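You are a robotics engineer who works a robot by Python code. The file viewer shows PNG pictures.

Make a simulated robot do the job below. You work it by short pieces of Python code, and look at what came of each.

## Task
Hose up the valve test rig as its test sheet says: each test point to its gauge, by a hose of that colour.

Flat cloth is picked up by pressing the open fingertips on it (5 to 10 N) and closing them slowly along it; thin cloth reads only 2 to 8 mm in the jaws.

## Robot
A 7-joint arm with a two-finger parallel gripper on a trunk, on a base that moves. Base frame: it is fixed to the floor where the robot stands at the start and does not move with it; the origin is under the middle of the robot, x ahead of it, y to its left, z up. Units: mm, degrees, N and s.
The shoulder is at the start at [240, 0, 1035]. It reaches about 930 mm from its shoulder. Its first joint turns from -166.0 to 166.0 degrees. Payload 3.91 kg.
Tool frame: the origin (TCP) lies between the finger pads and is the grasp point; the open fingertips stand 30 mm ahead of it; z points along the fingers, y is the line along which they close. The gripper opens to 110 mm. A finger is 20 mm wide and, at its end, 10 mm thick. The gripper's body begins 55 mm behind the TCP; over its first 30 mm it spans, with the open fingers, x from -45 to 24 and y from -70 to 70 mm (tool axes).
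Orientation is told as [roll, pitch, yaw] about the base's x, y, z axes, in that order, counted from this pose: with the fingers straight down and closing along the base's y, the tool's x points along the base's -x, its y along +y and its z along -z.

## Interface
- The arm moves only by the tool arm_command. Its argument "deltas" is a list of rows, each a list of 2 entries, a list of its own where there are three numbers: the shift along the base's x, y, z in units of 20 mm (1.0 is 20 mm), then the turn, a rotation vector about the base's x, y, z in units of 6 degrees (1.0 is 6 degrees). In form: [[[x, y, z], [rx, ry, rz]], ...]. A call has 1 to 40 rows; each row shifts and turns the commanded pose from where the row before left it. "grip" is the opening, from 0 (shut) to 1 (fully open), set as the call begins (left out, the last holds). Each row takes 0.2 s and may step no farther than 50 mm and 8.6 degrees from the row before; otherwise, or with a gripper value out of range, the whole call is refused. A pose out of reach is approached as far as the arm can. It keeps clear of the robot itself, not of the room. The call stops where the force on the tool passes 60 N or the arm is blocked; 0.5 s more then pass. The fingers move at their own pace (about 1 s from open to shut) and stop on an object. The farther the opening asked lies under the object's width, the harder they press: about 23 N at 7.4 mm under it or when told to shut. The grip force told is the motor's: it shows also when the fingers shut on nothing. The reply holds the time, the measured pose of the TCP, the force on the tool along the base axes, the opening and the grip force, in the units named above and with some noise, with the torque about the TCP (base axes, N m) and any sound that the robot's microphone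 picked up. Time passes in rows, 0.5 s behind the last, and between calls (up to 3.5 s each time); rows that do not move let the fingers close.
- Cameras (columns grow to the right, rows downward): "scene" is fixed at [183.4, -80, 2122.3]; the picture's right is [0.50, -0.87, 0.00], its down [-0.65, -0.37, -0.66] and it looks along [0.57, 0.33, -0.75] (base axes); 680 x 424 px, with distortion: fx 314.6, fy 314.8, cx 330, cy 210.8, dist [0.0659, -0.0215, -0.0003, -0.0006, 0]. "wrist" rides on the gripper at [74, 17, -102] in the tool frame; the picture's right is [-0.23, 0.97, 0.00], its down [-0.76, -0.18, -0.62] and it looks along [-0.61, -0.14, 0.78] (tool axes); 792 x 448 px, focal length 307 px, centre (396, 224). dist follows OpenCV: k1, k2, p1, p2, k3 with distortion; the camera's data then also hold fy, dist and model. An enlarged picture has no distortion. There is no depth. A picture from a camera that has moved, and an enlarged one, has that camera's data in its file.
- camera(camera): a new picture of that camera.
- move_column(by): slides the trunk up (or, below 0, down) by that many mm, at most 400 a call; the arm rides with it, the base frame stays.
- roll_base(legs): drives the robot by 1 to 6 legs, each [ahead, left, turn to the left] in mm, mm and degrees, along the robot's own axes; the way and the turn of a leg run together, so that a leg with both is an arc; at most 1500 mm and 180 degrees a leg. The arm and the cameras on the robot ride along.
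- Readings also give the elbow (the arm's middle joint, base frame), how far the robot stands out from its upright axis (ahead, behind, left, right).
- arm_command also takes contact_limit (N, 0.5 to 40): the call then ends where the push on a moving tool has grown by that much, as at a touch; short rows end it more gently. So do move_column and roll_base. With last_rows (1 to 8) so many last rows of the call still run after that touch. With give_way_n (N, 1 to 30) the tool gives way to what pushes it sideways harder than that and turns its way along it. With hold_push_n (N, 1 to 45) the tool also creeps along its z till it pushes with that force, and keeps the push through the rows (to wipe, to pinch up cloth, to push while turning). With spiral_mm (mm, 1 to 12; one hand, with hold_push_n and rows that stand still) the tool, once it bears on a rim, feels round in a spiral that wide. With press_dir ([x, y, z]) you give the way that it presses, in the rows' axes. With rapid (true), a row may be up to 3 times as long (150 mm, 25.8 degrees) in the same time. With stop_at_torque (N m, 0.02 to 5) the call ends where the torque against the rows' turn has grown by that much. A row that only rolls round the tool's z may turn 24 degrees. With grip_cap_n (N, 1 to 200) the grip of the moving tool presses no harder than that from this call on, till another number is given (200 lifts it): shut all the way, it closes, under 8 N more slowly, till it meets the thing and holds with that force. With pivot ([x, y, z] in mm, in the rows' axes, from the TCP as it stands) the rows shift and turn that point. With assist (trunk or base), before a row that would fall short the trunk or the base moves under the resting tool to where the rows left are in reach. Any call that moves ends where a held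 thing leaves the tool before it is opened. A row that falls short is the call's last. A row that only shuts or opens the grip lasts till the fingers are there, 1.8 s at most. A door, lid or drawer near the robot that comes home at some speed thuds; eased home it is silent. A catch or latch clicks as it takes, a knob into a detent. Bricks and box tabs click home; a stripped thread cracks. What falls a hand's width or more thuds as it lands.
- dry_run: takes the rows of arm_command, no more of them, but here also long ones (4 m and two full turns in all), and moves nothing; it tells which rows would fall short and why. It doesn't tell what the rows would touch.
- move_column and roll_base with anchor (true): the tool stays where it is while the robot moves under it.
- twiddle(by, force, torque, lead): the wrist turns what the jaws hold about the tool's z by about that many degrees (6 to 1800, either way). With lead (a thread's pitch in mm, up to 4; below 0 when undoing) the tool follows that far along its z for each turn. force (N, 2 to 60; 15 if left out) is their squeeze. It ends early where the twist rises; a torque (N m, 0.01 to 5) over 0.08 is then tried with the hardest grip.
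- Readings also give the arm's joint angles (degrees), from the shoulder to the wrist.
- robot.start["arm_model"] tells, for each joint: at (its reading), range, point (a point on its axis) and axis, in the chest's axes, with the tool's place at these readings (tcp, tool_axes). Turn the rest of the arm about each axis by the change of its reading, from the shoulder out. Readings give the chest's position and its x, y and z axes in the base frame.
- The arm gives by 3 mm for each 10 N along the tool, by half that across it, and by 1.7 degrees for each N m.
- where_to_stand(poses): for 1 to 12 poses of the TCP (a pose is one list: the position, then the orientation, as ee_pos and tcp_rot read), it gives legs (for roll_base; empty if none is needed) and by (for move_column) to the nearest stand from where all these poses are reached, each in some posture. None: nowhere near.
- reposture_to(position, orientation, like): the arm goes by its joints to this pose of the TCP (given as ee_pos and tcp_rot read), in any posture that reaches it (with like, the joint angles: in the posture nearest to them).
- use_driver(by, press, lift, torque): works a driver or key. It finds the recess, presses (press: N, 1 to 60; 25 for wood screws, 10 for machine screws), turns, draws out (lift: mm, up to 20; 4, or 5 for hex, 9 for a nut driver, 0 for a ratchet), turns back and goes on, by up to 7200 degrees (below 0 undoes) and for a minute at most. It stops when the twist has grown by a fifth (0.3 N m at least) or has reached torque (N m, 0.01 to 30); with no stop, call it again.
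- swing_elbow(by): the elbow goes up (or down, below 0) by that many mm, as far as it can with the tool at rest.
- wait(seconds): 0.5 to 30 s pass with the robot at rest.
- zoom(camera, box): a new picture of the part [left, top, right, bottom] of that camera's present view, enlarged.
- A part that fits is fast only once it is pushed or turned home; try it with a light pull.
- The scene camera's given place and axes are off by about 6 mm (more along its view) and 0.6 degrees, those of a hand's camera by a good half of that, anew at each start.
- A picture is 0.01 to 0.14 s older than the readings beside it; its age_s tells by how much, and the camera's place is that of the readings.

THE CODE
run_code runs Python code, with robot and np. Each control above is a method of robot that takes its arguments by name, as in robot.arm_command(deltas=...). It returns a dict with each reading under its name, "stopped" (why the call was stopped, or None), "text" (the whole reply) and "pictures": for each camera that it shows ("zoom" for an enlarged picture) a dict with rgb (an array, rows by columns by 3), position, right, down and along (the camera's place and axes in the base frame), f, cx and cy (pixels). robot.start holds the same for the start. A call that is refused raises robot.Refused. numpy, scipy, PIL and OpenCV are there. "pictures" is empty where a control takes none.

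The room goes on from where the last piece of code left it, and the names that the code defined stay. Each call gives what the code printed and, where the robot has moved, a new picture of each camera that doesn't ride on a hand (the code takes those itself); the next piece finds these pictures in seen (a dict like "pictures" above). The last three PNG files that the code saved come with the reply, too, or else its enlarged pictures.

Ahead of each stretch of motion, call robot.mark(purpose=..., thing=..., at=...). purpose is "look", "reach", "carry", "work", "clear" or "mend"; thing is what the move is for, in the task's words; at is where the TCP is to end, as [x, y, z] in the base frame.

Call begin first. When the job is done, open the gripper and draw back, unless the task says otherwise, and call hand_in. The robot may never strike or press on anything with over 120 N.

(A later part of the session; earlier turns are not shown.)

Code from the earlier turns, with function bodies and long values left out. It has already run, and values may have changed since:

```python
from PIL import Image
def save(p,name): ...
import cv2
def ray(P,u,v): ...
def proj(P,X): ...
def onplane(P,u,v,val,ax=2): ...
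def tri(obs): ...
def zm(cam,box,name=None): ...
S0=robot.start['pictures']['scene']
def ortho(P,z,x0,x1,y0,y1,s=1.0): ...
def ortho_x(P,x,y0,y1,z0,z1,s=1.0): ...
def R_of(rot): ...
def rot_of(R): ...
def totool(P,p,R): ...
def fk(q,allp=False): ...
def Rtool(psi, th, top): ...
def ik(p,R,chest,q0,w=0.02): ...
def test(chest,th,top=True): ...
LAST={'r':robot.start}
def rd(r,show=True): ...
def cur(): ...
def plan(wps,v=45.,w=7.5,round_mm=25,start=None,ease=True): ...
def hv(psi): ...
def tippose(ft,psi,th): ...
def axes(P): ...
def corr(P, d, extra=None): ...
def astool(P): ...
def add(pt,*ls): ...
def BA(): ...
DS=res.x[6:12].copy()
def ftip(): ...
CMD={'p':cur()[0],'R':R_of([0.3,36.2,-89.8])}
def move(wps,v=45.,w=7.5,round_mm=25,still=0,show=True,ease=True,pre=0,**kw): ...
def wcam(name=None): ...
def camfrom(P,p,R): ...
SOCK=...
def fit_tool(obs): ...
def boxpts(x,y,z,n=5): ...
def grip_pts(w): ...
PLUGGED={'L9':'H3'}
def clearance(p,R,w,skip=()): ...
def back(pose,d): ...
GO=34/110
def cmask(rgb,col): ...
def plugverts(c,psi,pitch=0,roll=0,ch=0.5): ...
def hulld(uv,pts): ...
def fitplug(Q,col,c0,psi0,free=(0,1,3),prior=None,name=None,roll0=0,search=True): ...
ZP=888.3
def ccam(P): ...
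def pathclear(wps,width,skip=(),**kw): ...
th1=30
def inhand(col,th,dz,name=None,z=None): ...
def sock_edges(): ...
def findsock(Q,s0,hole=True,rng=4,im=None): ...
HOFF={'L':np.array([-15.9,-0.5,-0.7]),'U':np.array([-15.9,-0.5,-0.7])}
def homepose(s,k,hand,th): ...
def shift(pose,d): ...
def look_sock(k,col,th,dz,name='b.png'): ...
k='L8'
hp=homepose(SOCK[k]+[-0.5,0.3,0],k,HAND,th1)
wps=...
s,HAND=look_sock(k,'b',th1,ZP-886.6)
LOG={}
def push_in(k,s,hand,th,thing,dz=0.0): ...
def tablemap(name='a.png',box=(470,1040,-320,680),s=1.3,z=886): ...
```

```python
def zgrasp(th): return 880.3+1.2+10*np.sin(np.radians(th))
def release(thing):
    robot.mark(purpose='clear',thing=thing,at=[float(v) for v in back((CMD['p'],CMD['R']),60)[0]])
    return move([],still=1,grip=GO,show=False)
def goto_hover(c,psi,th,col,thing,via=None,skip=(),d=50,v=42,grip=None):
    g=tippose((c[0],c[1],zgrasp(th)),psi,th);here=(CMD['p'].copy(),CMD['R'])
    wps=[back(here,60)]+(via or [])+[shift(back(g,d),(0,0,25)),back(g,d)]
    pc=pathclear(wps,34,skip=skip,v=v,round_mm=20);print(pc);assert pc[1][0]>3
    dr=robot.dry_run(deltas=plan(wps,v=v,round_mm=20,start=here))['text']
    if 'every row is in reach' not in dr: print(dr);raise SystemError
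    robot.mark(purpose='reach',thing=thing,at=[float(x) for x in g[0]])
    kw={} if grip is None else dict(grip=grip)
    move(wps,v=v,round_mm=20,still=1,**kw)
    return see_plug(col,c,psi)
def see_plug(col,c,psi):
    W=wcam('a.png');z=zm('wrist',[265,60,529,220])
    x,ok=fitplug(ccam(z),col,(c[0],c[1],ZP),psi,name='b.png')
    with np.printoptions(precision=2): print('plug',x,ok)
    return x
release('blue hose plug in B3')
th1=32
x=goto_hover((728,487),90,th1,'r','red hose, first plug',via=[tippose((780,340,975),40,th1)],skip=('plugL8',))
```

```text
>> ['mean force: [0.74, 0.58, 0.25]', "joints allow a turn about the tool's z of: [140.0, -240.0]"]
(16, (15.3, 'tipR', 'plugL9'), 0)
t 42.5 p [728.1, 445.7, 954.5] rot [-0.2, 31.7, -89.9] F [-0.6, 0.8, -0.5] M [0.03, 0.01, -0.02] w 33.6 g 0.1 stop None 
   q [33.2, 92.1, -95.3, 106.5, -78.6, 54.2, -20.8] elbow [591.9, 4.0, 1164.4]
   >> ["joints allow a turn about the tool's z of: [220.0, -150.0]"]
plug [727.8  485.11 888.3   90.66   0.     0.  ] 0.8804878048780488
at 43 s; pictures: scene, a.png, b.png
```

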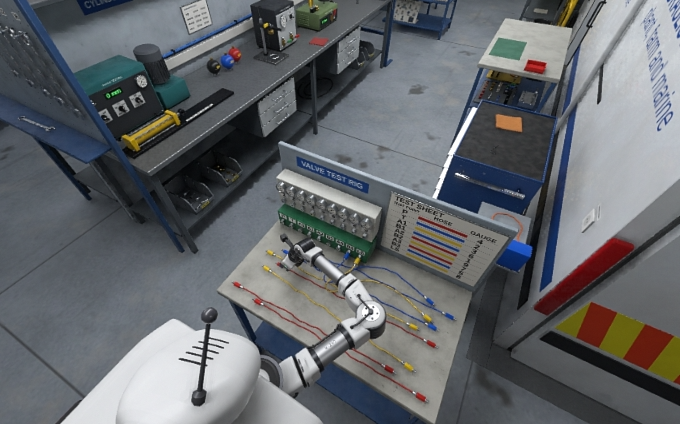

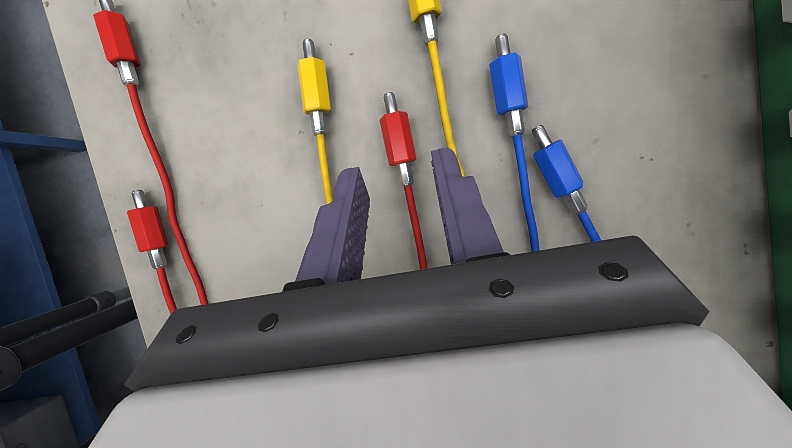

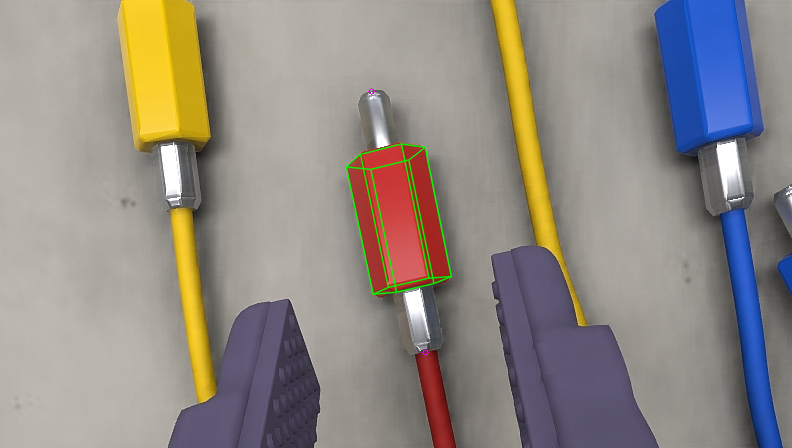

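```python
def grasp(x,th,col,ahead=0.0,side=0.0):
    psi=x[3];c=np.array([x[0],x[1],zgrasp(th)])+hv(psi)*ahead+hv(psi+90)*side
    g=tippose(c,psi,th)
    r=move([back(g,14),g],v=14,round_mm=3,show=False)
    F=np.array(r['force']);print('down F',F,'meas-cmd',cur()[0]-CMD['p'])
    if np.linalg.norm(F)>4: print('contact!');wcam('a.png');return None
    r=move([],still=2,grip=0,show=False);print('width',r['width'],'F',r['force'])
    hand,info,_=inhand(col,th,ZP-zgrasp(th),'c.png');print('hand',hand,info)
    if not(14.5<r['width']<17.6) or abs(hand[0])>4 or info['ok']<0.45: print('odd grasp');wcam('a.png');return None
    return hand
def carry(k,hand,th,col,thing,via,v=36,skip=(),pre=24,**kw):
    hp=homepose(SOCK[k]+[-0.7,0.1,0],k,hand,th)
    wps=via+[shift(hp,(-pre-28,0,14)),shift(hp,(-pre,0,0))]
    pc=pathclear(wps,17,skip=skip,v=v,round_mm=20);print(pc);assert pc[1][0]>3
    dr=robot.dry_run(deltas=plan(wps,v=v,round_mm=20,start=(CMD['p'],CMD['R'])))['text']
    if 'every row is in reach' not in dr: print(dr);raise SystemError
    robot.mark(purpose='carry',thing=thing,at=[float(x) for x in hp[0]])
    r=move(wps,v=v,round_mm=20,still=1,**kw)
    W=wcam('a.png');o=look_sock(k,col,th,ZP-zgrasp(th)); zm('scene',[225,180,475,385],'c.png')
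    return o
HAND=grasp(x,th1,'r')
if HAND is not None:
    s,HAND=carry('L7',HAND,th1,'r','red hose to test point A3',[tippose((735,475,960),85,th1),tippose((790,370,1000),35,th1)])
```

```text
>> ["joints allow a turn about the tool's z of: [240.0, -150.0]"]
down F [-0.6 -0.1 -0.8] meas-cmd [-1.   0.9 -0.5]
   >> ['mean force: [0.22, -0.03, 0.02]', "joints allow a turn about the tool's z of: [240.0, -150.0]"]
width 16.4 F [0.3, 0.1, -0.1]
hand [-0.8 -0.   1.5] {'yaw': np.float64(0.4), 'roll': np.float64(-3.2), 'ok': 0.7}
(16, (24.5, 'tipR', 'plugL8'), 15)
t 48.8 p [859.2, 292.0, 945.0] rot [0.4, 32.0, -179.9] F [-0.8, 0.2, 0.0] M [0.01, -0.02, 0.01] w 16.4 g 22.9 stop None 
   q [35.9, 102.0, -104.6, 104.6, -114.6, 63.5, 78.5] elbow [576.6, -6.9, 1218.3]
   >> ["joints allow a turn about the tool's z of: [140.0, -260.0]"]
hand [-0.81  0.03  1.5 ] {'yaw': np.float64(0.7), 'roll': np.float64(-2.6), 'ok': 0.66} socket [911.6  292.65 923.3 ] 0.37 vs model [-1.5   0.45  0.  ] meas-cmd [ 1.27 -0.25 -1.54]
at 49 s; pictures: scene, a.png, b.png, c.png
```

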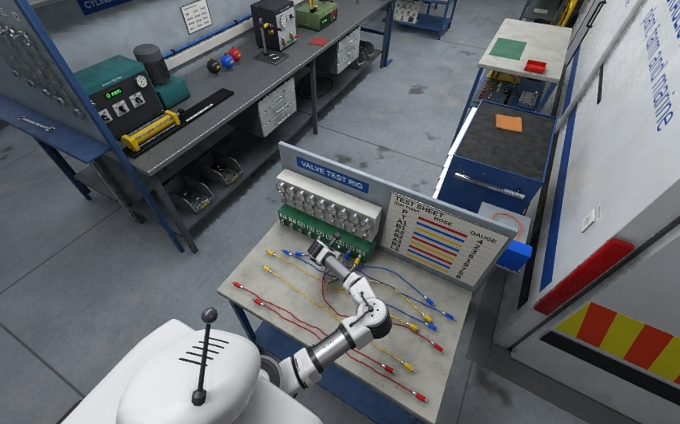

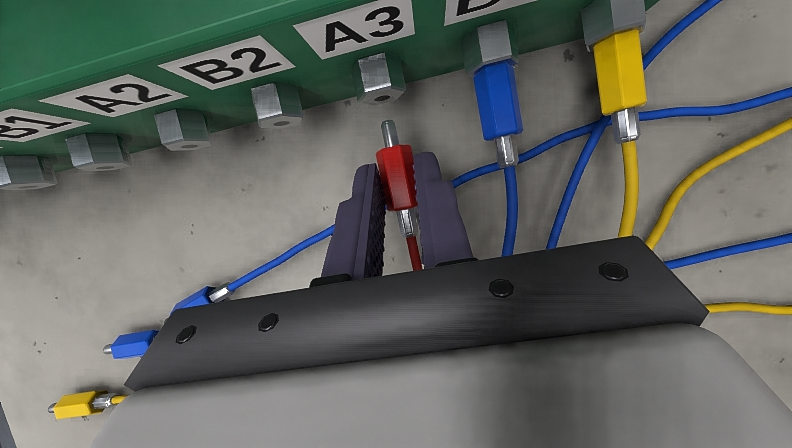

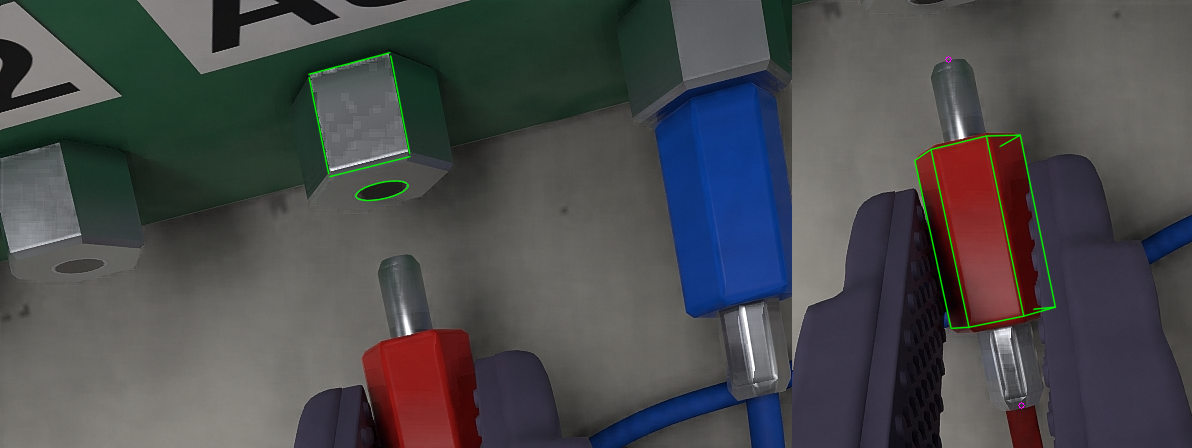

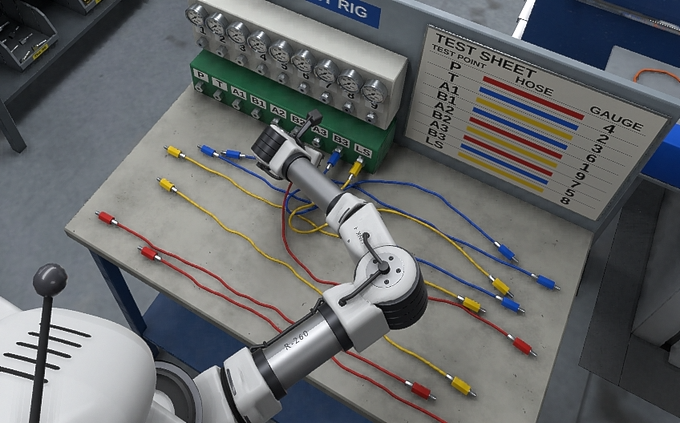

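```python
def rd(r,show=True):
    LAST['r']=r
    if show: print('t',r['time_s'],'p',r['ee_pos'],'rot',r['tcp_rot'],'F',r['force'],'M',r['moment'],'w',r['width'],'g',r['grip_force'],'\n   q',r['joint angles'],'elbow',r['elbow'])
    extra=[l for l in r['text'].split('\n') if not l.split(':')[0] in('time_s','ee_pos','tcp_rot','force','moment','width','grip_force','joint angles','elbow','trunk travel left (down, up)','robot x, y, heading','stands out','chest position','chest axes',"joints allow a turn about the tool's z of")]
    if extra: print('   >>',extra)
    return r
def held(k):
    F=LOG[k]['F'] if k in LOG else None
    return F is not None and F[0]>2.5
ok=push_in('L7',s,HAND,th1,'red hose plug into test point A3')
z=zm('wrist',[270,60,534,240],'c.png')
print(ok,held('L7'))
if ok and held('L7'):
    PLUGGED['L7']='H6'
    release('red hose plug in A3')
    x=goto_hover((759,566),90,th1,'y','yellow hose, first plug',via=[tippose((795,410,975),40,th1)],skip=('plugL7',))
```

```text
t 50.6 p [882.1, 290.7, 946.0] rot [0.3, 31.7, -180.0] F [-7.3, -2.7, -0.5] M [-0.02, 0.16, -0.07] w 16.4 g 22.8 
   q [33.9, 101.1, -104.6, 99.1, -112.8, 62.7, 74.6] elbow [581.1, 1.0, 1211.0]
   >> ['heard: snap']
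   cmd-home [3.2 0.  0. ] meas-home [ 1.  -1.8 -0.5]
t 51.5 p [881.9, 290.7, 945.9] rot [0.6, 32.0, -179.9] F [4.9, -1.0, 0.9] M [-0.03, 0.12, -0.01] w 16.4 g 22.9 
   q [34.1, 101.1, -104.5, 99.5, -113.3, 62.7, 74.9] elbow [583.7, -1.0, 1211.3]
   >> ['mean force: [3.42, -1.7, 0.05]']
   neutral 0.4
True True
   >> ['mean force: [0.09, -0.41, -0.15]']
(16, (16.4, 'tipR', 'plugL8'), 0)
t 56.1 p [759.8, 523.6, 954.6] rot [0.0, 32.0, -90.2] F [0.5, 0.1, 0.8] M [0.01, 0.03, -0.03] w 33.7 g 0.0 
   q [19.9, 89.9, -93.5, 93.0, -79.7, 56.2, -20.2] elbow [619.9, 81.1, 1148.5]
plug [757.7  562.78 888.3   90.5    0.     0.  ] 0.8850855745721271
at 56 s; pictures: scene, c.png, a.png, b.png
```

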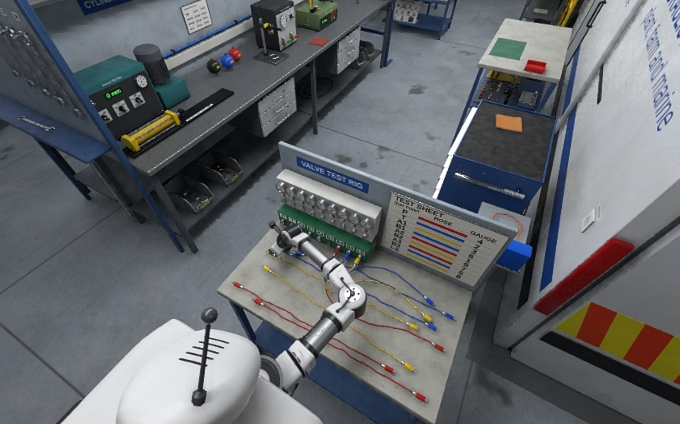

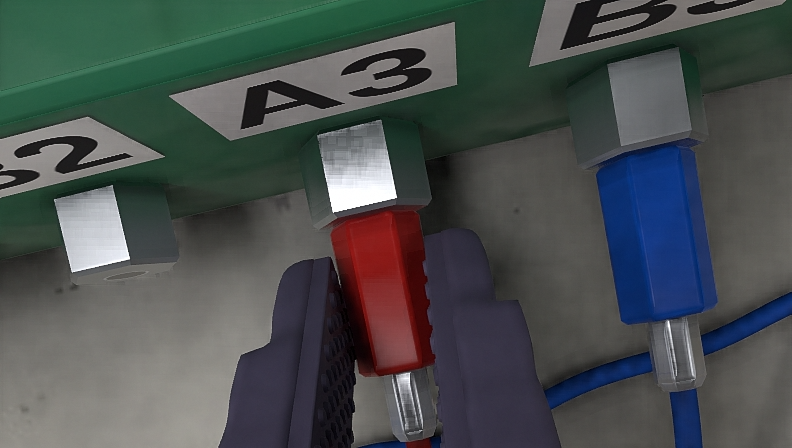

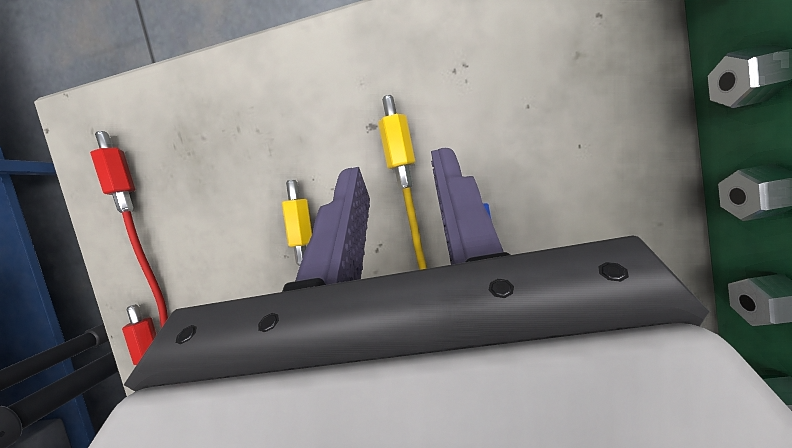

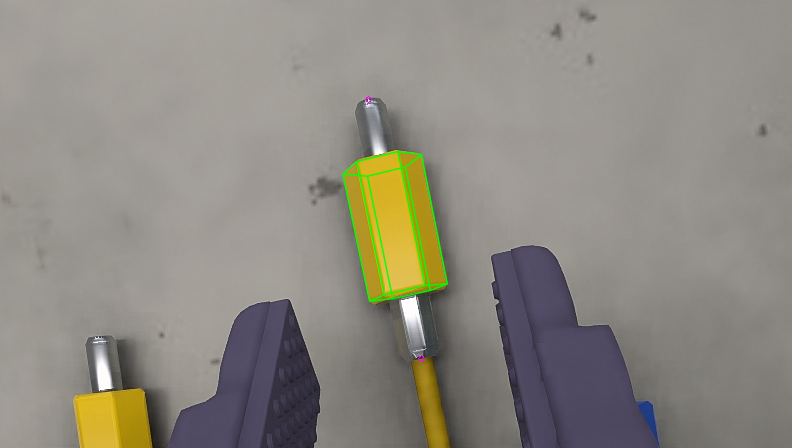

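```python
HAND=grasp(x,th1,'y')
if HAND is not None:
    s,HAND=carry('L6',HAND,th1,'y','yellow hose to test point B2',[tippose((757,550,960),85,th1),tippose((790,430,1000),35,th1)])
```

```text
down F [-1.4  0.7 -0.7] meas-cmd [-0. -1. -1.]
   >> ['mean force: [0.0, 0.19, -0.06]']
width 16.7 F [0.1, -0.3, 0.0]
hand [1.6 0.  1.5] {'yaw': np.float64(0.2), 'roll': np.float64(1.3), 'ok': 0.66}
(16, (24.5, 'tipR', 'plugL7'), 15)
t 62.0 p [856.1, 344.2, 946.3] rot [0.6, 32.1, -180.0] F [0.0, -0.4, -0.5] M [0.0, 0.0, 0.02] w 16.7 g 23.4 
   q [28.3, 103.3, -106.0, 101.9, -113.3, 64.8, 82.9] elbow [597.1, 33.2, 1224.6]
hand [1.52 0.09 1.5 ] {'yaw': np.float64(0.6), 'roll': np.float64(2.1), 'ok': 0.67} socket [911.75 343.5  923.3 ] 0.35 vs model [-1.1 -0.7  0. ] meas-cmd [ 0.8   0.03 -0.24]
at 62 s; pictures: scene, a.png, b.png, c.png
```

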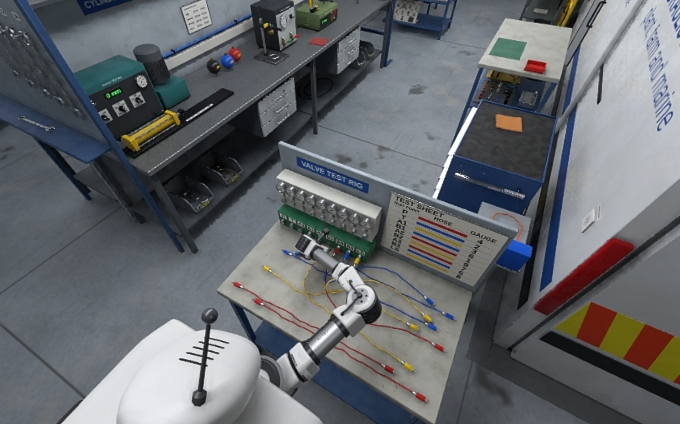

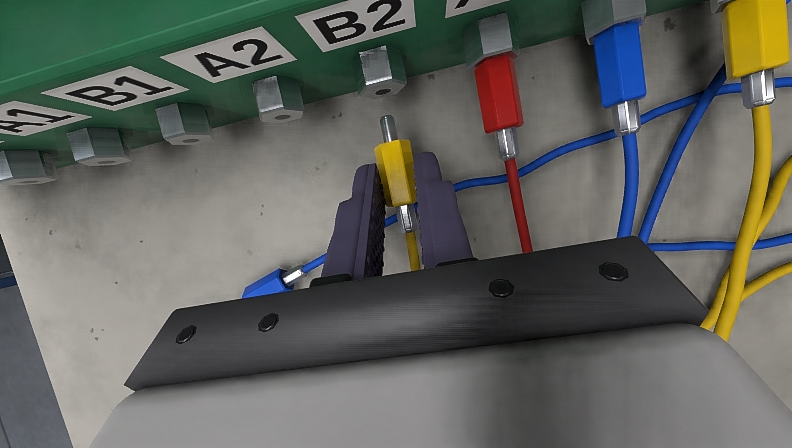

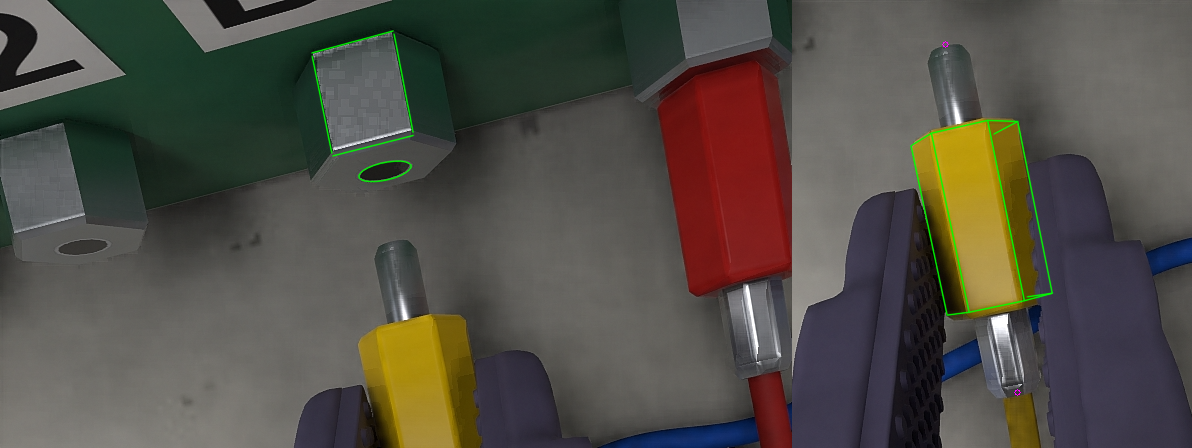

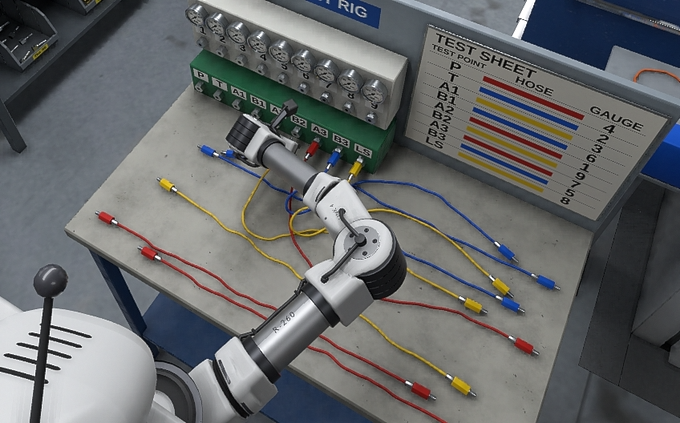

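```python
ok=push_in('L6',s,HAND,th1,'yellow hose plug into test point B2')
z=zm('wrist',[270,60,534,240],'c.png')
print(ok,held('L6'))
if ok and held('L6'):
    PLUGGED['L6']='H5'
    release('yellow hose plug in B2')
    x=goto_hover((798,502),90,th1,'b','blue hose, first plug',via=[tippose((825,410,972),40,th1)],skip=('plugL6',))
```

```text
t 63.8 p [878.9, 343.2, 945.9] rot [-0.1, 31.6, 179.8] F [-5.5, -0.8, -1.2] M [0.04, -0.06, -0.03] w 16.7 g 23.2 
   q [27.0, 102.1, -105.9, 96.4, -111.7, 63.4, 78.7] elbow [601.0, 41.0, 1219.0]
   >> ['heard: snap']
   cmd-home [3.2 0.  0. ] meas-home [-0.  -0.1 -0.6]
t 64.6 p [878.8, 343.2, 945.8] rot [0.0, 31.9, 179.7] F [4.9, 2.1, -0.1] M [0.02, 0.03, 0.1] w 16.7 g 22.9 
   q [27.1, 102.2, -105.9, 96.8, -112.1, 63.4, 79.0] elbow [603.7, 42.6, 1220.0]
   >> ['mean force: [4.37, 1.14, 0.13]']
   neutral 1.1
True True
   >> ['mean force: [0.32, 0.23, 0.08]']
(16, (15.1, 'tipR', 'plugL7'), 0)
t 69.4 p [797.5, 459.4, 952.6] rot [0.2, 32.0, -90.2] F [-0.8, 0.8, 0.4] M [-0.03, 0.0, -0.01] w 34.0 g 0.1 
   q [26.5, 89.0, -92.5, 90.6, -75.7, 59.0, -30.2] elbow [606.0, 42.8, 1147.3]
plug [797.06 501.15 888.3   90.42   0.     0.  ] 0.8929440389294404
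at 69 s; pictures: scene, c.png, a.png, b.png
```

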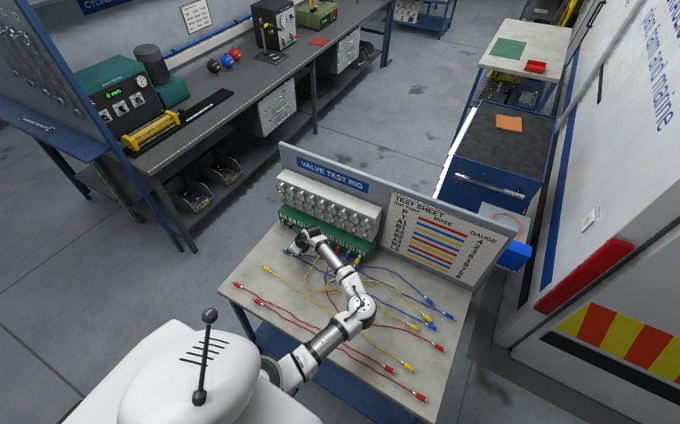

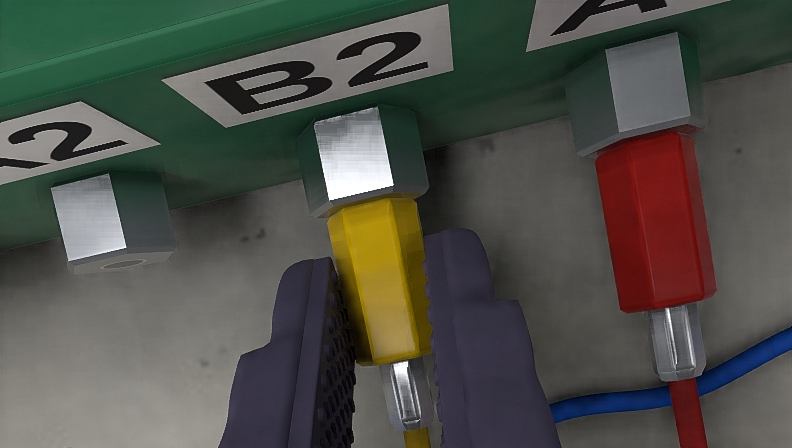

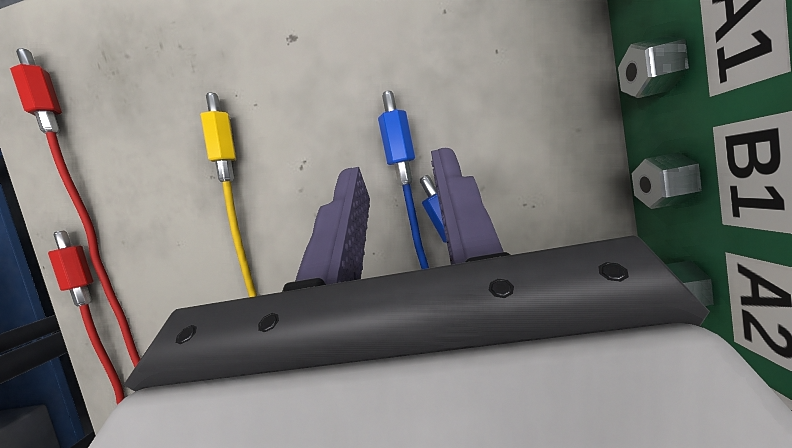

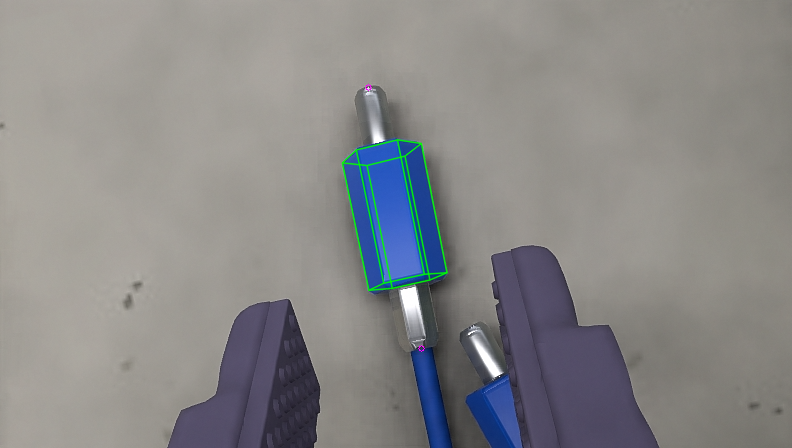

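```python
HAND=grasp(x,th1,'b')
if HAND is not None:
    s,HAND=carry('L2',HAND,th1,'b','blue hose to test point T',[tippose((797,525,930),72,th1)])
```

```text
down F [-0.8  0.3  0.2] meas-cmd [ 0.1 -1.5 -1. ]
   >> ['mean force: [-0.1, -0.1, 0.17]']
width 16.6 F [0.1, 0.7, 0.8]
hand [-0.1  0.1  1.5] {'yaw': np.float64(0.1), 'roll': np.float64(-0.8), 'ok': 0.62}
(15, (31.5, 'tipL', 'L2'), 14)
t 75.5 p [855.1, 551.2, 945.6] rot [0.0, 31.9, 179.9] F [0.0, -0.4, 0.2] M [-0.02, 0.01, 0.03] w 16.6 g 23.3 
   q [-2.4, 98.8, -106.4, 75.9, -109.9, 71.1, 85.1] elbow [625.6, 216.5, 1195.2]
hand [-0.18  0.07  1.5 ] {'yaw': np.float64(1.0), 'roll': np.float64(-0.4), 'ok': 0.66} socket [911.25 552.75 923.3 ] 0.342 vs model [-0.6   0.55  0.  ] meas-cmd [-0.87 -0.91 -0.94]
at 76 s; pictures: scene, a.png, b.png, c.png
```

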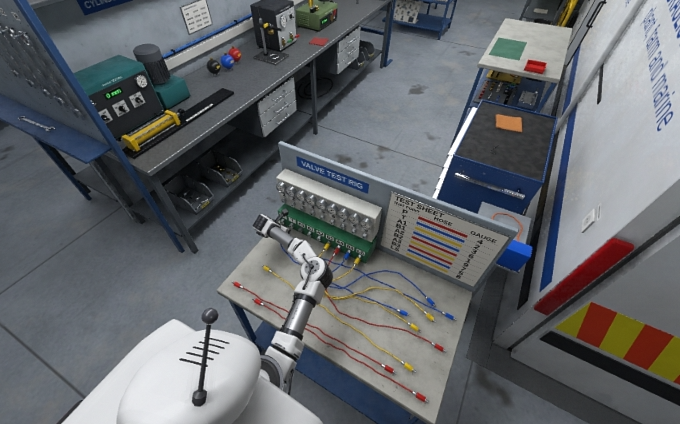

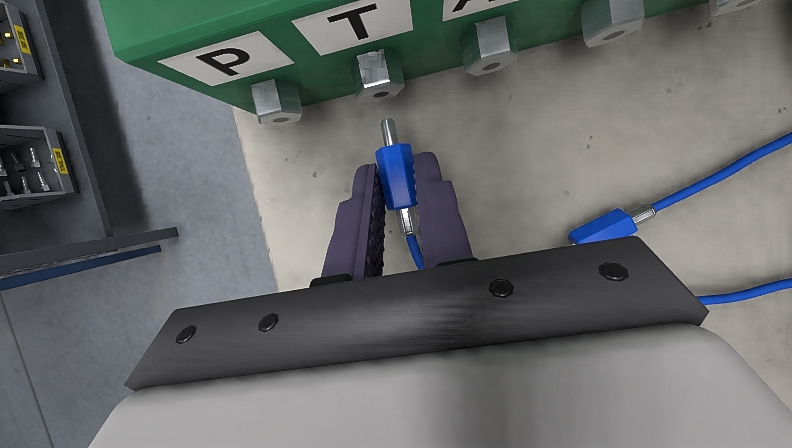

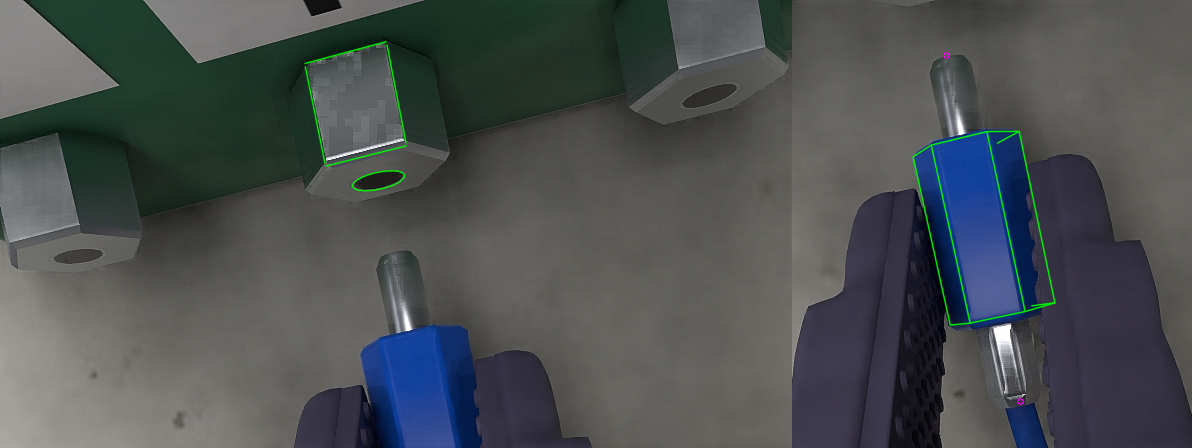

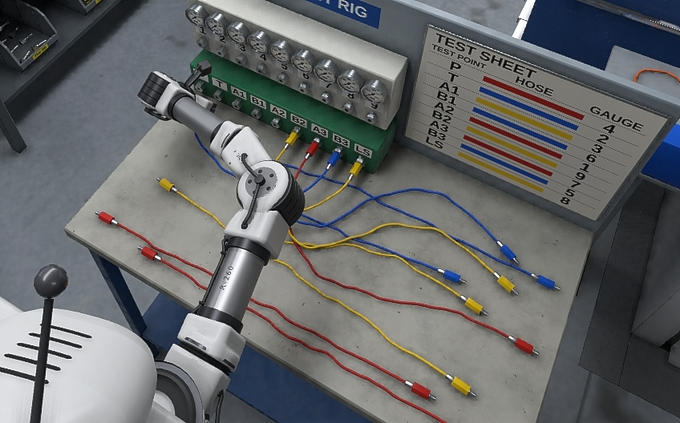

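```python
ok=push_in('L2',s,HAND,th1,'blue hose plug into test point T')
z=zm('wrist',[270,60,534,240],'c.png')
print(ok,held('L2'))
if ok and held('L2'):
    PLUGGED['L2']='H4'
    print(clearance(*tippose((818,449,zgrasp(30)),108,30),34))
    release('blue hose plug in T')
    th1=30
    x=goto_hover((818,449),106,th1,'b','blue hose, first plug',via=[tippose((825,490,985),40,th1)],skip=('plugL2',))
```

```text
t 77.6 p [882.5, 551.5, 945.8] rot [0.2, 31.7, 180.0] F [-6.4, -3.7, -2.1] M [-0.03, 0.03, -0.06] w 16.6 g 22.8 
   q [-4.0, 97.5, -106.3, 69.4, -109.0, 69.8, 80.3] elbow [623.5, 230.8, 1186.2]
   >> ['heard: snap']
   cmd-home [3.2 0.  0. ] meas-home [ 2.4 -1.1 -0.7]
t 78.5 p [882.5, 551.5, 945.7] rot [0.3, 31.9, 179.9] F [3.6, -0.5, -1.5] M [-0.01, 0.02, -0.04] w 16.6 g 23.2 
   q [-3.9, 97.6, -106.3, 69.8, -109.3, 69.8, 80.6] elbow [628.0, 230.7, 1187.0]
   >> ['mean force: [2.97, -0.85, -1.94]']
   neutral 0.7
True True
[(17.4, 'rail', 'L5'), (21.9, 'house', 'green'), (24.5, 'rail', 'plugL6'), (26.9, 'rail', 'green')]
   >> ['mean force: [1.42, -0.34, -0.97]']
(18, (18.5, 'tipR', 'L2'), 0)
t 83.5 p [829.6, 409.8, 954.3] rot [0.0, 30.1, -74.2] F [0.5, 0.2, 0.3] M [-0.04, -0.02, 0.03] w 33.6 g 0.0 
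   q [25.7, 85.5, -87.5, 78.2, -70.1, 73.9, -56.7] elbow [609.5, 46.4, 1126.1]
plug [817.16 448.05 888.3  108.25   0.     0.  ] 0.9513381995133819
at 84 s; pictures: scene, c.png, a.png, b.png
```

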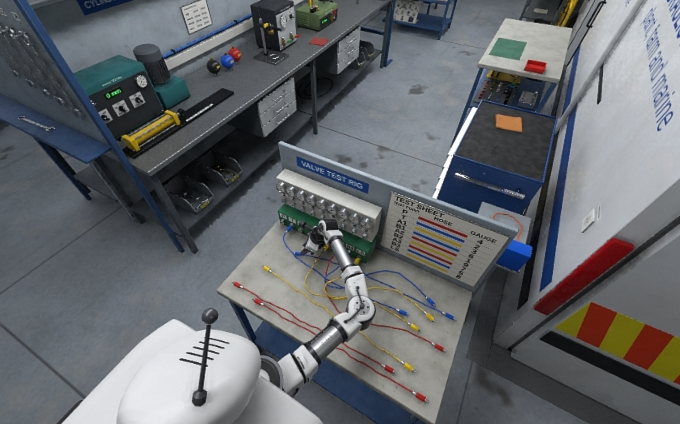

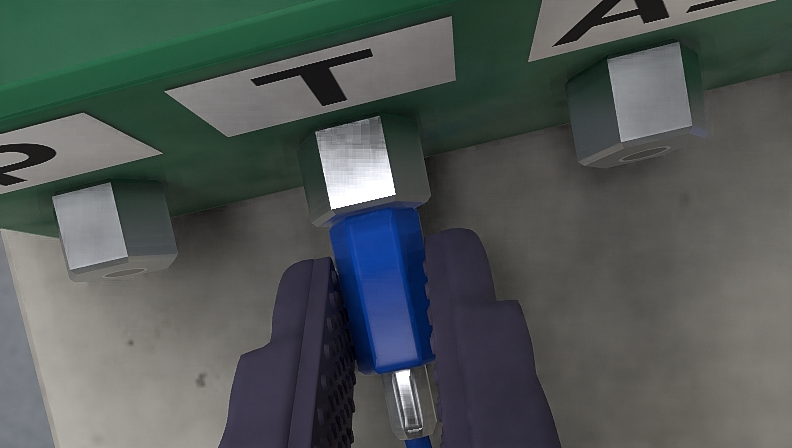

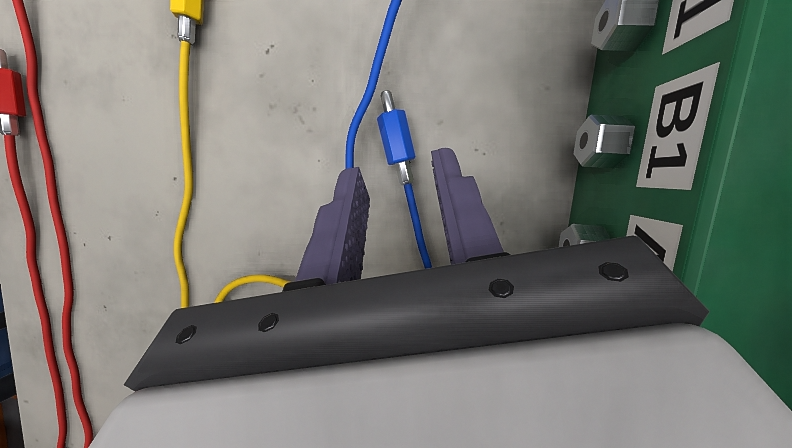

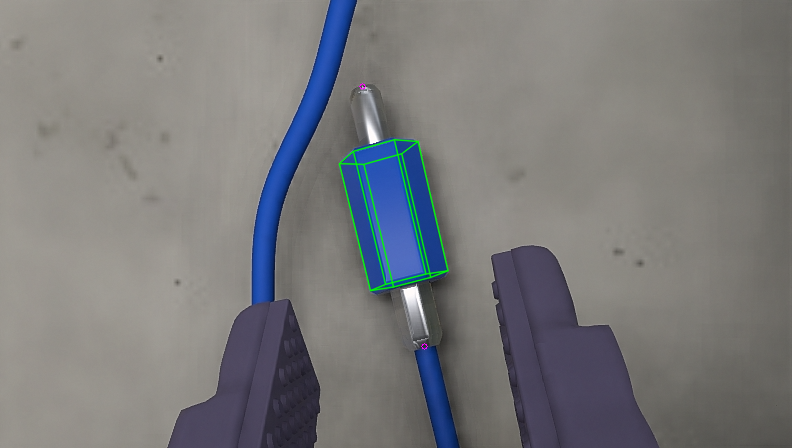

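```python
z=zm('wrist',[265,60,529,220]);Q=ccam(z)
def rel(P,x): d=P-np.r_[x[:2],0];return np.array([d@hv(x[3]),d@hv(x[3]+90),P[2]])
for uv in [(325,75),(300,130),(278,175),(265,220),(263,290)]:
    print([rel(onplane(Q,*uv,h),x) for h in (883,895,905)])
m=cmask(z['rgb'],'b')
for v in (10,75,130,220,290,420):
    i=np.where(m[v])[0];segs=np.split(i,np.where(np.diff(i)>1)[0]+1);print(v,[(s[0],len(s)) for s in segs])
```

```text
[array([ 34.4,   7.9, 883. ]), array([ 30.8,   6.5, 895. ]), array([ 27.7,   5.4, 905. ])]
[array([ 24.6,  16.4, 883. ]), array([ 21.5,  14.5, 895. ]), array([ 18.9,  13. , 905. ])]
[array([ 16.4,  23.9, 883. ]), array([ 13.8,  21.6, 895. ]), array([ 11.7,  19.6, 905. ])]
[array([  7.5,  29.5, 883. ]), array([  5.5,  26.8, 895. ]), array([  3.8,  24.6, 905. ])]
[array([ -7.7,  34.1, 883. ]), array([ -8.8,  31.2, 895. ]), array([ -9.8,  28.7, 905. ])]
10 [(np.int64(328), 26)]
75 [(np.int64(311), 26)]
130 [(np.int64(288), 27)]
220 [(np.int64(256), 23), (np.int64(354), 82)]
290 [(np.int64(252), 22), (np.int64(370), 16)]
420 [(np.int64(431), 22)]
at 84 s; pictures: 180_zoom.png
```

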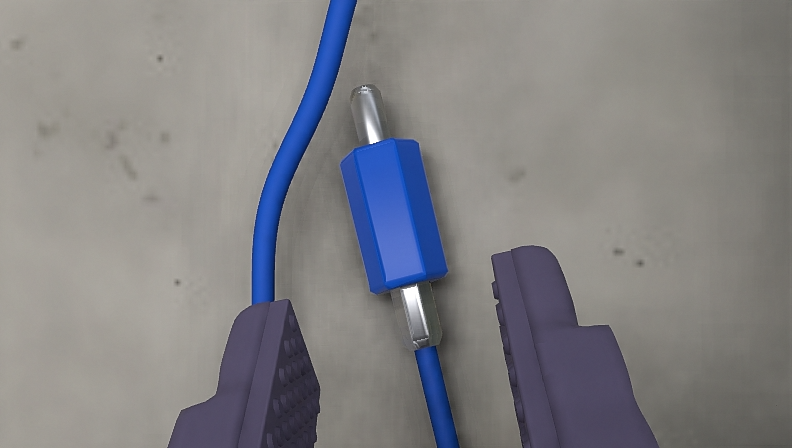

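```python
def grasp(x,th,col,ahead=0.0,side=0.0,opening=None):
    psi=x[3];c=np.array([x[0],x[1],zgrasp(th)])+hv(psi)*ahead+hv(psi+90)*side
    g=tippose(c,psi,th);kw={} if opening is None else dict(grip=opening/110)
    r=move([back(g,14),g],v=14,round_mm=3,show=False,**kw)
    F=np.array(r['force']);print('down F',F,'meas-cmd',cur()[0]-CMD['p'],'w',r['width'])
    if np.linalg.norm(F)>4: print('contact!');wcam('a.png');return None
    r=move([],still=2,grip=0,show=False);print('width',r['width'],'F',r['force'])
    hand,info,_=inhand(col,th,ZP-zgrasp(th),'c.png');print('hand',hand,info)
    if not(14.5<r['width']<17.6) or abs(hand[0])>4 or info['ok']<0.45: print('odd grasp');wcam('a.png');return None
    return hand
HAND=grasp(x,th1,'b',side=-0.7,opening=26)
if HAND is not None:
    s,HAND=carry('L4',HAND,th1,'b','blue hose to test point B1',[tippose((822,446,898),92,th1),tippose((832,448,930),55,th1)])
```

```text
down F [-0.1 -0.3  0.4] meas-cmd [ 0.4 -0.7 -1.2] w 25.6
   >> ['mean force: [-0.09, 0.05, 0.12]']
width 16.9 F [-0.3, 0.4, 0.8]
hand [-0.5  0.1  1.8] {'yaw': np.float64(1.2), 'roll': np.float64(-0.6), 'ok': 0.63}
(17, (20.2, 'rail', 'L5'), 0)
t 90.0 p [859.0, 445.8, 946.1] rot [0.0, 30.0, -179.9] F [0.3, -0.6, -1.2] M [0.03, 0.01, 0.01] w 17.0 g 23.5 
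   q [14.2, 98.2, -102.6, 90.1, -112.1, 71.3, 82.4] elbow [624.1, 115.0, 1195.3]
hand [-0.64  0.15  1.8 ] {'yaw': np.float64(1.6), 'roll': np.float64(-0.8), 'ok': 0.68} socket [911.5 448.5 923.3] 0.357 vs model [-0.85  0.3   0.  ] meas-cmd [ 1.22 -2.3  -0.68]
at 90 s; pictures: scene, a.png, b.png, c.png
```

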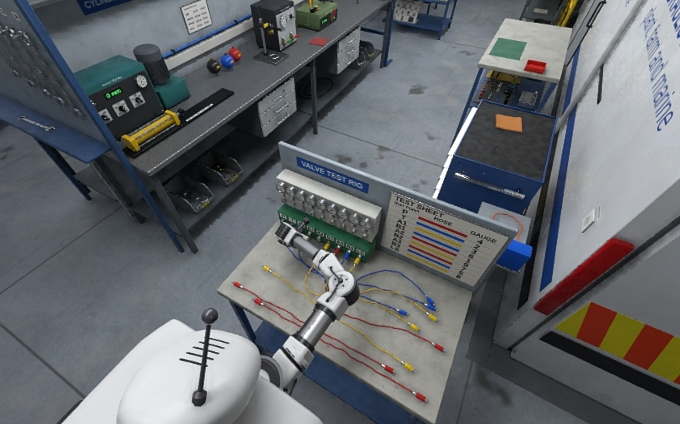

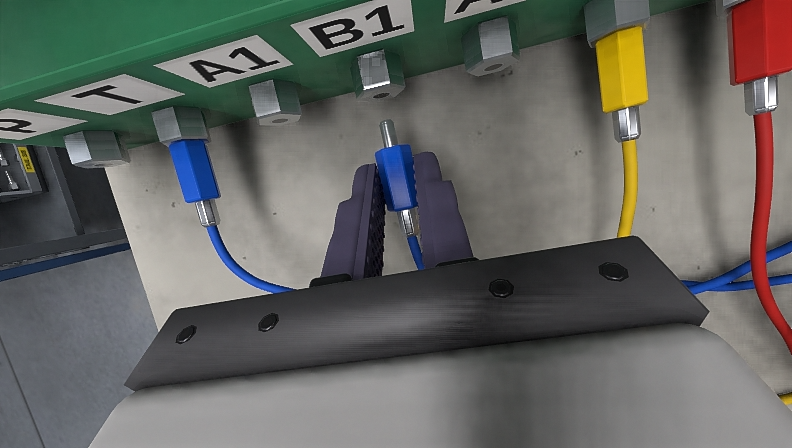

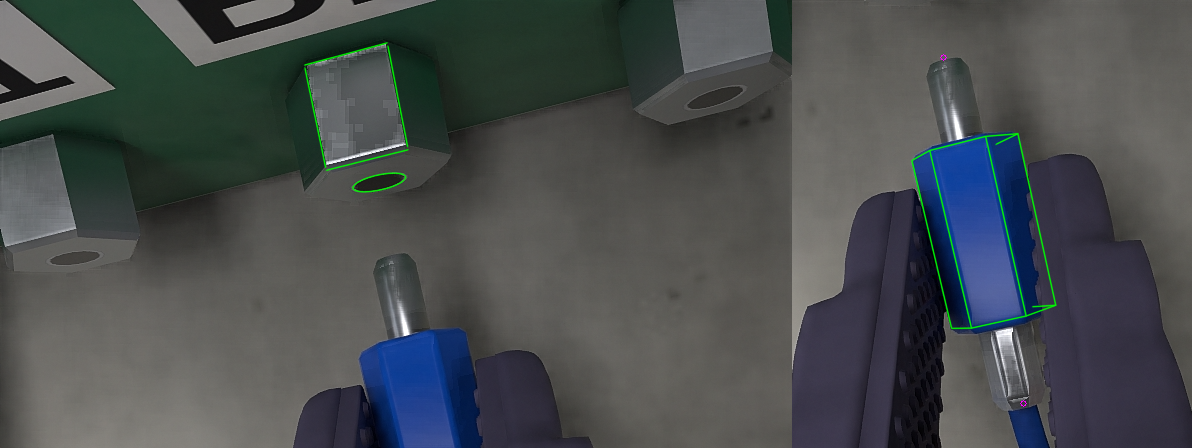

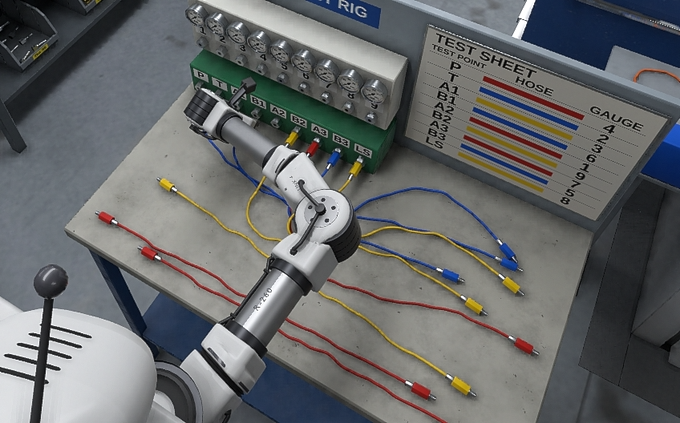

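```python
ok=push_in('L4',s,HAND+[0,0.6,0],th1,'blue hose plug into test point B1')
z=zm('wrist',[270,60,534,240],'c.png')
print(ok,held('L4'))
if ok and held('L4'):
    PLUGGED['L4']='H2'
    release('blue hose plug in B1')
    th1=32
    x=goto_hover((682,529),86,th1,'y','yellow hose, first plug',via=[tippose((770,470,985),40,th1)],skip=('plugL4',))
```

```text
t 91.7 p [882.2, 447.4, 944.4] rot [0.0, 29.8, 180.0] F [-6.4, -1.5, -0.5] M [0.01, 0.08, -0.13] w 16.5 g 23.2 
   q [12.6, 97.4, -102.5, 84.2, -111.0, 70.1, 78.2] elbow [627.3, 124.5, 1192.2]
   >> ['heard: snap']
   cmd-home [3.2 0.  0. ] meas-home [ 0.5 -0.3 -2.4]
t 92.6 p [882.1, 447.4, 944.3] rot [-0.1, 30.0, 179.9] F [5.4, 3.5, -0.5] M [0.02, 0.11, -0.06] w 16.5 g 23.0 
   q [12.8, 97.4, -102.4, 84.6, -111.3, 70.1, 78.5] elbow [629.0, 123.3, 1191.8]
   >> ['mean force: [4.13, 2.85, 0.44]']
   neutral 0.7
True True
   >> ['mean force: [0.34, 0.64, 0.23]']
(15, (17.2, 'cam', 'gauges'), 0)
t 97.2 p [679.9, 485.9, 953.3] rot [0.2, 31.9, -94.0] F [0.9, -0.3, -0.1] M [-0.02, -0.02, -0.03] w 33.7 g 0.1 
   q [29.5, 92.1, -94.9, 113.9, -89.3, 52.8, -2.0] elbow [600.3, 24.3, 1163.3]
plug [681.52 527.31 888.3   84.68   0.     0.  ] 0.8765133171912833
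at 97 s; pictures: scene, c.png, a.png, b.png
```

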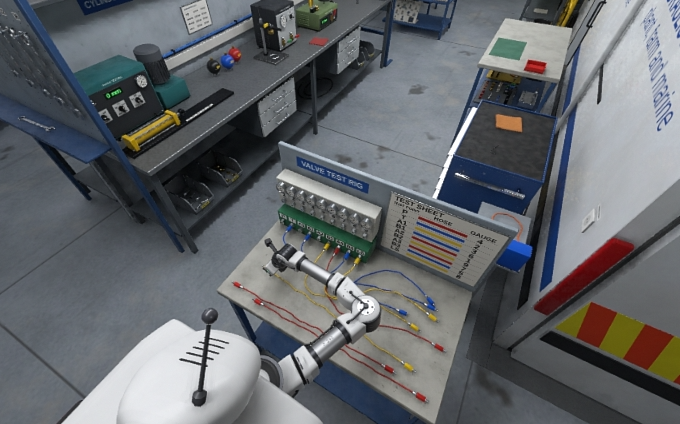

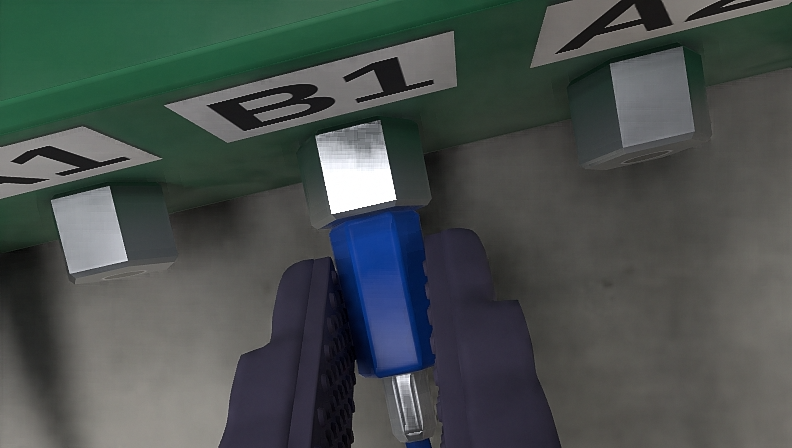

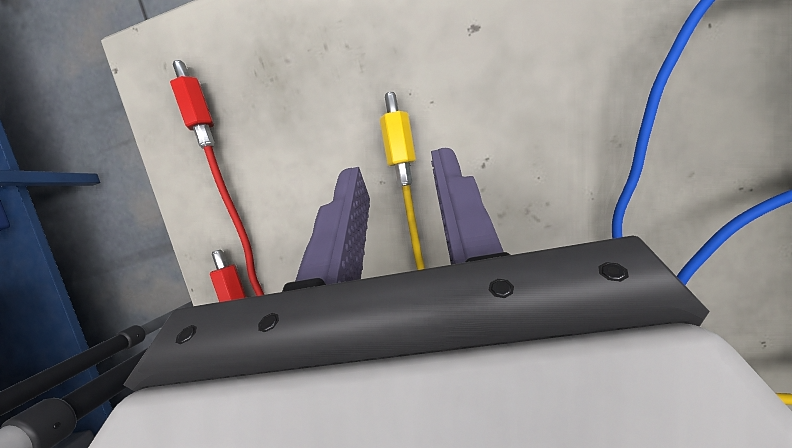

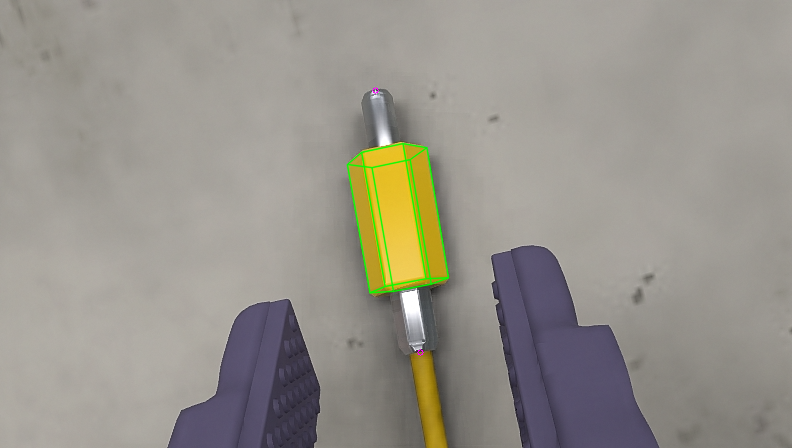

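```python
HAND=grasp(x,th1,'y')
if HAND is not None:
    s,HAND=carry('L3',HAND,th1,'y','yellow hose to test point A1',[tippose((700,525,945),70,th1),tippose((785,508,965),25,th1)])
```

```text
down F [-0.3 -0.6  0.2] meas-cmd [-0.  -1.5 -0.6] w 33.7
   >> ['mean force: [0.24, 0.14, -0.05]']
width 16.6 F [-0.5, 0.0, 0.0]
hand [-0.3 -0.   1.5] {'yaw': np.float64(0.1), 'roll': np.float64(-0.4), 'ok': 0.61}
(14, (24.3, 'tipL', 'plugL2'), 12)
t 103.2 p [856.5, 500.2, 945.0] rot [-0.1, 32.0, 179.6] F [-0.3, 0.0, -0.3] M [0.03, 0.0, -0.01] w 16.6 g 23.3 
   q [6.8, 96.0, -101.0, 84.4, -115.3, 74.2, 84.3] elbow [627.5, 161.8, 1177.6]
hand [-0.31 -0.19  1.5 ] {'yaw': np.float64(1.8), 'roll': np.float64(0.8), 'ok': 0.65} socket [910.75 500.   923.3 ] 0.324 vs model [-1.35 -0.2   0.  ] meas-cmd [ 0.07 -0.05 -1.54]
at 103 s; pictures: scene, a.png, b.png, c.png
```

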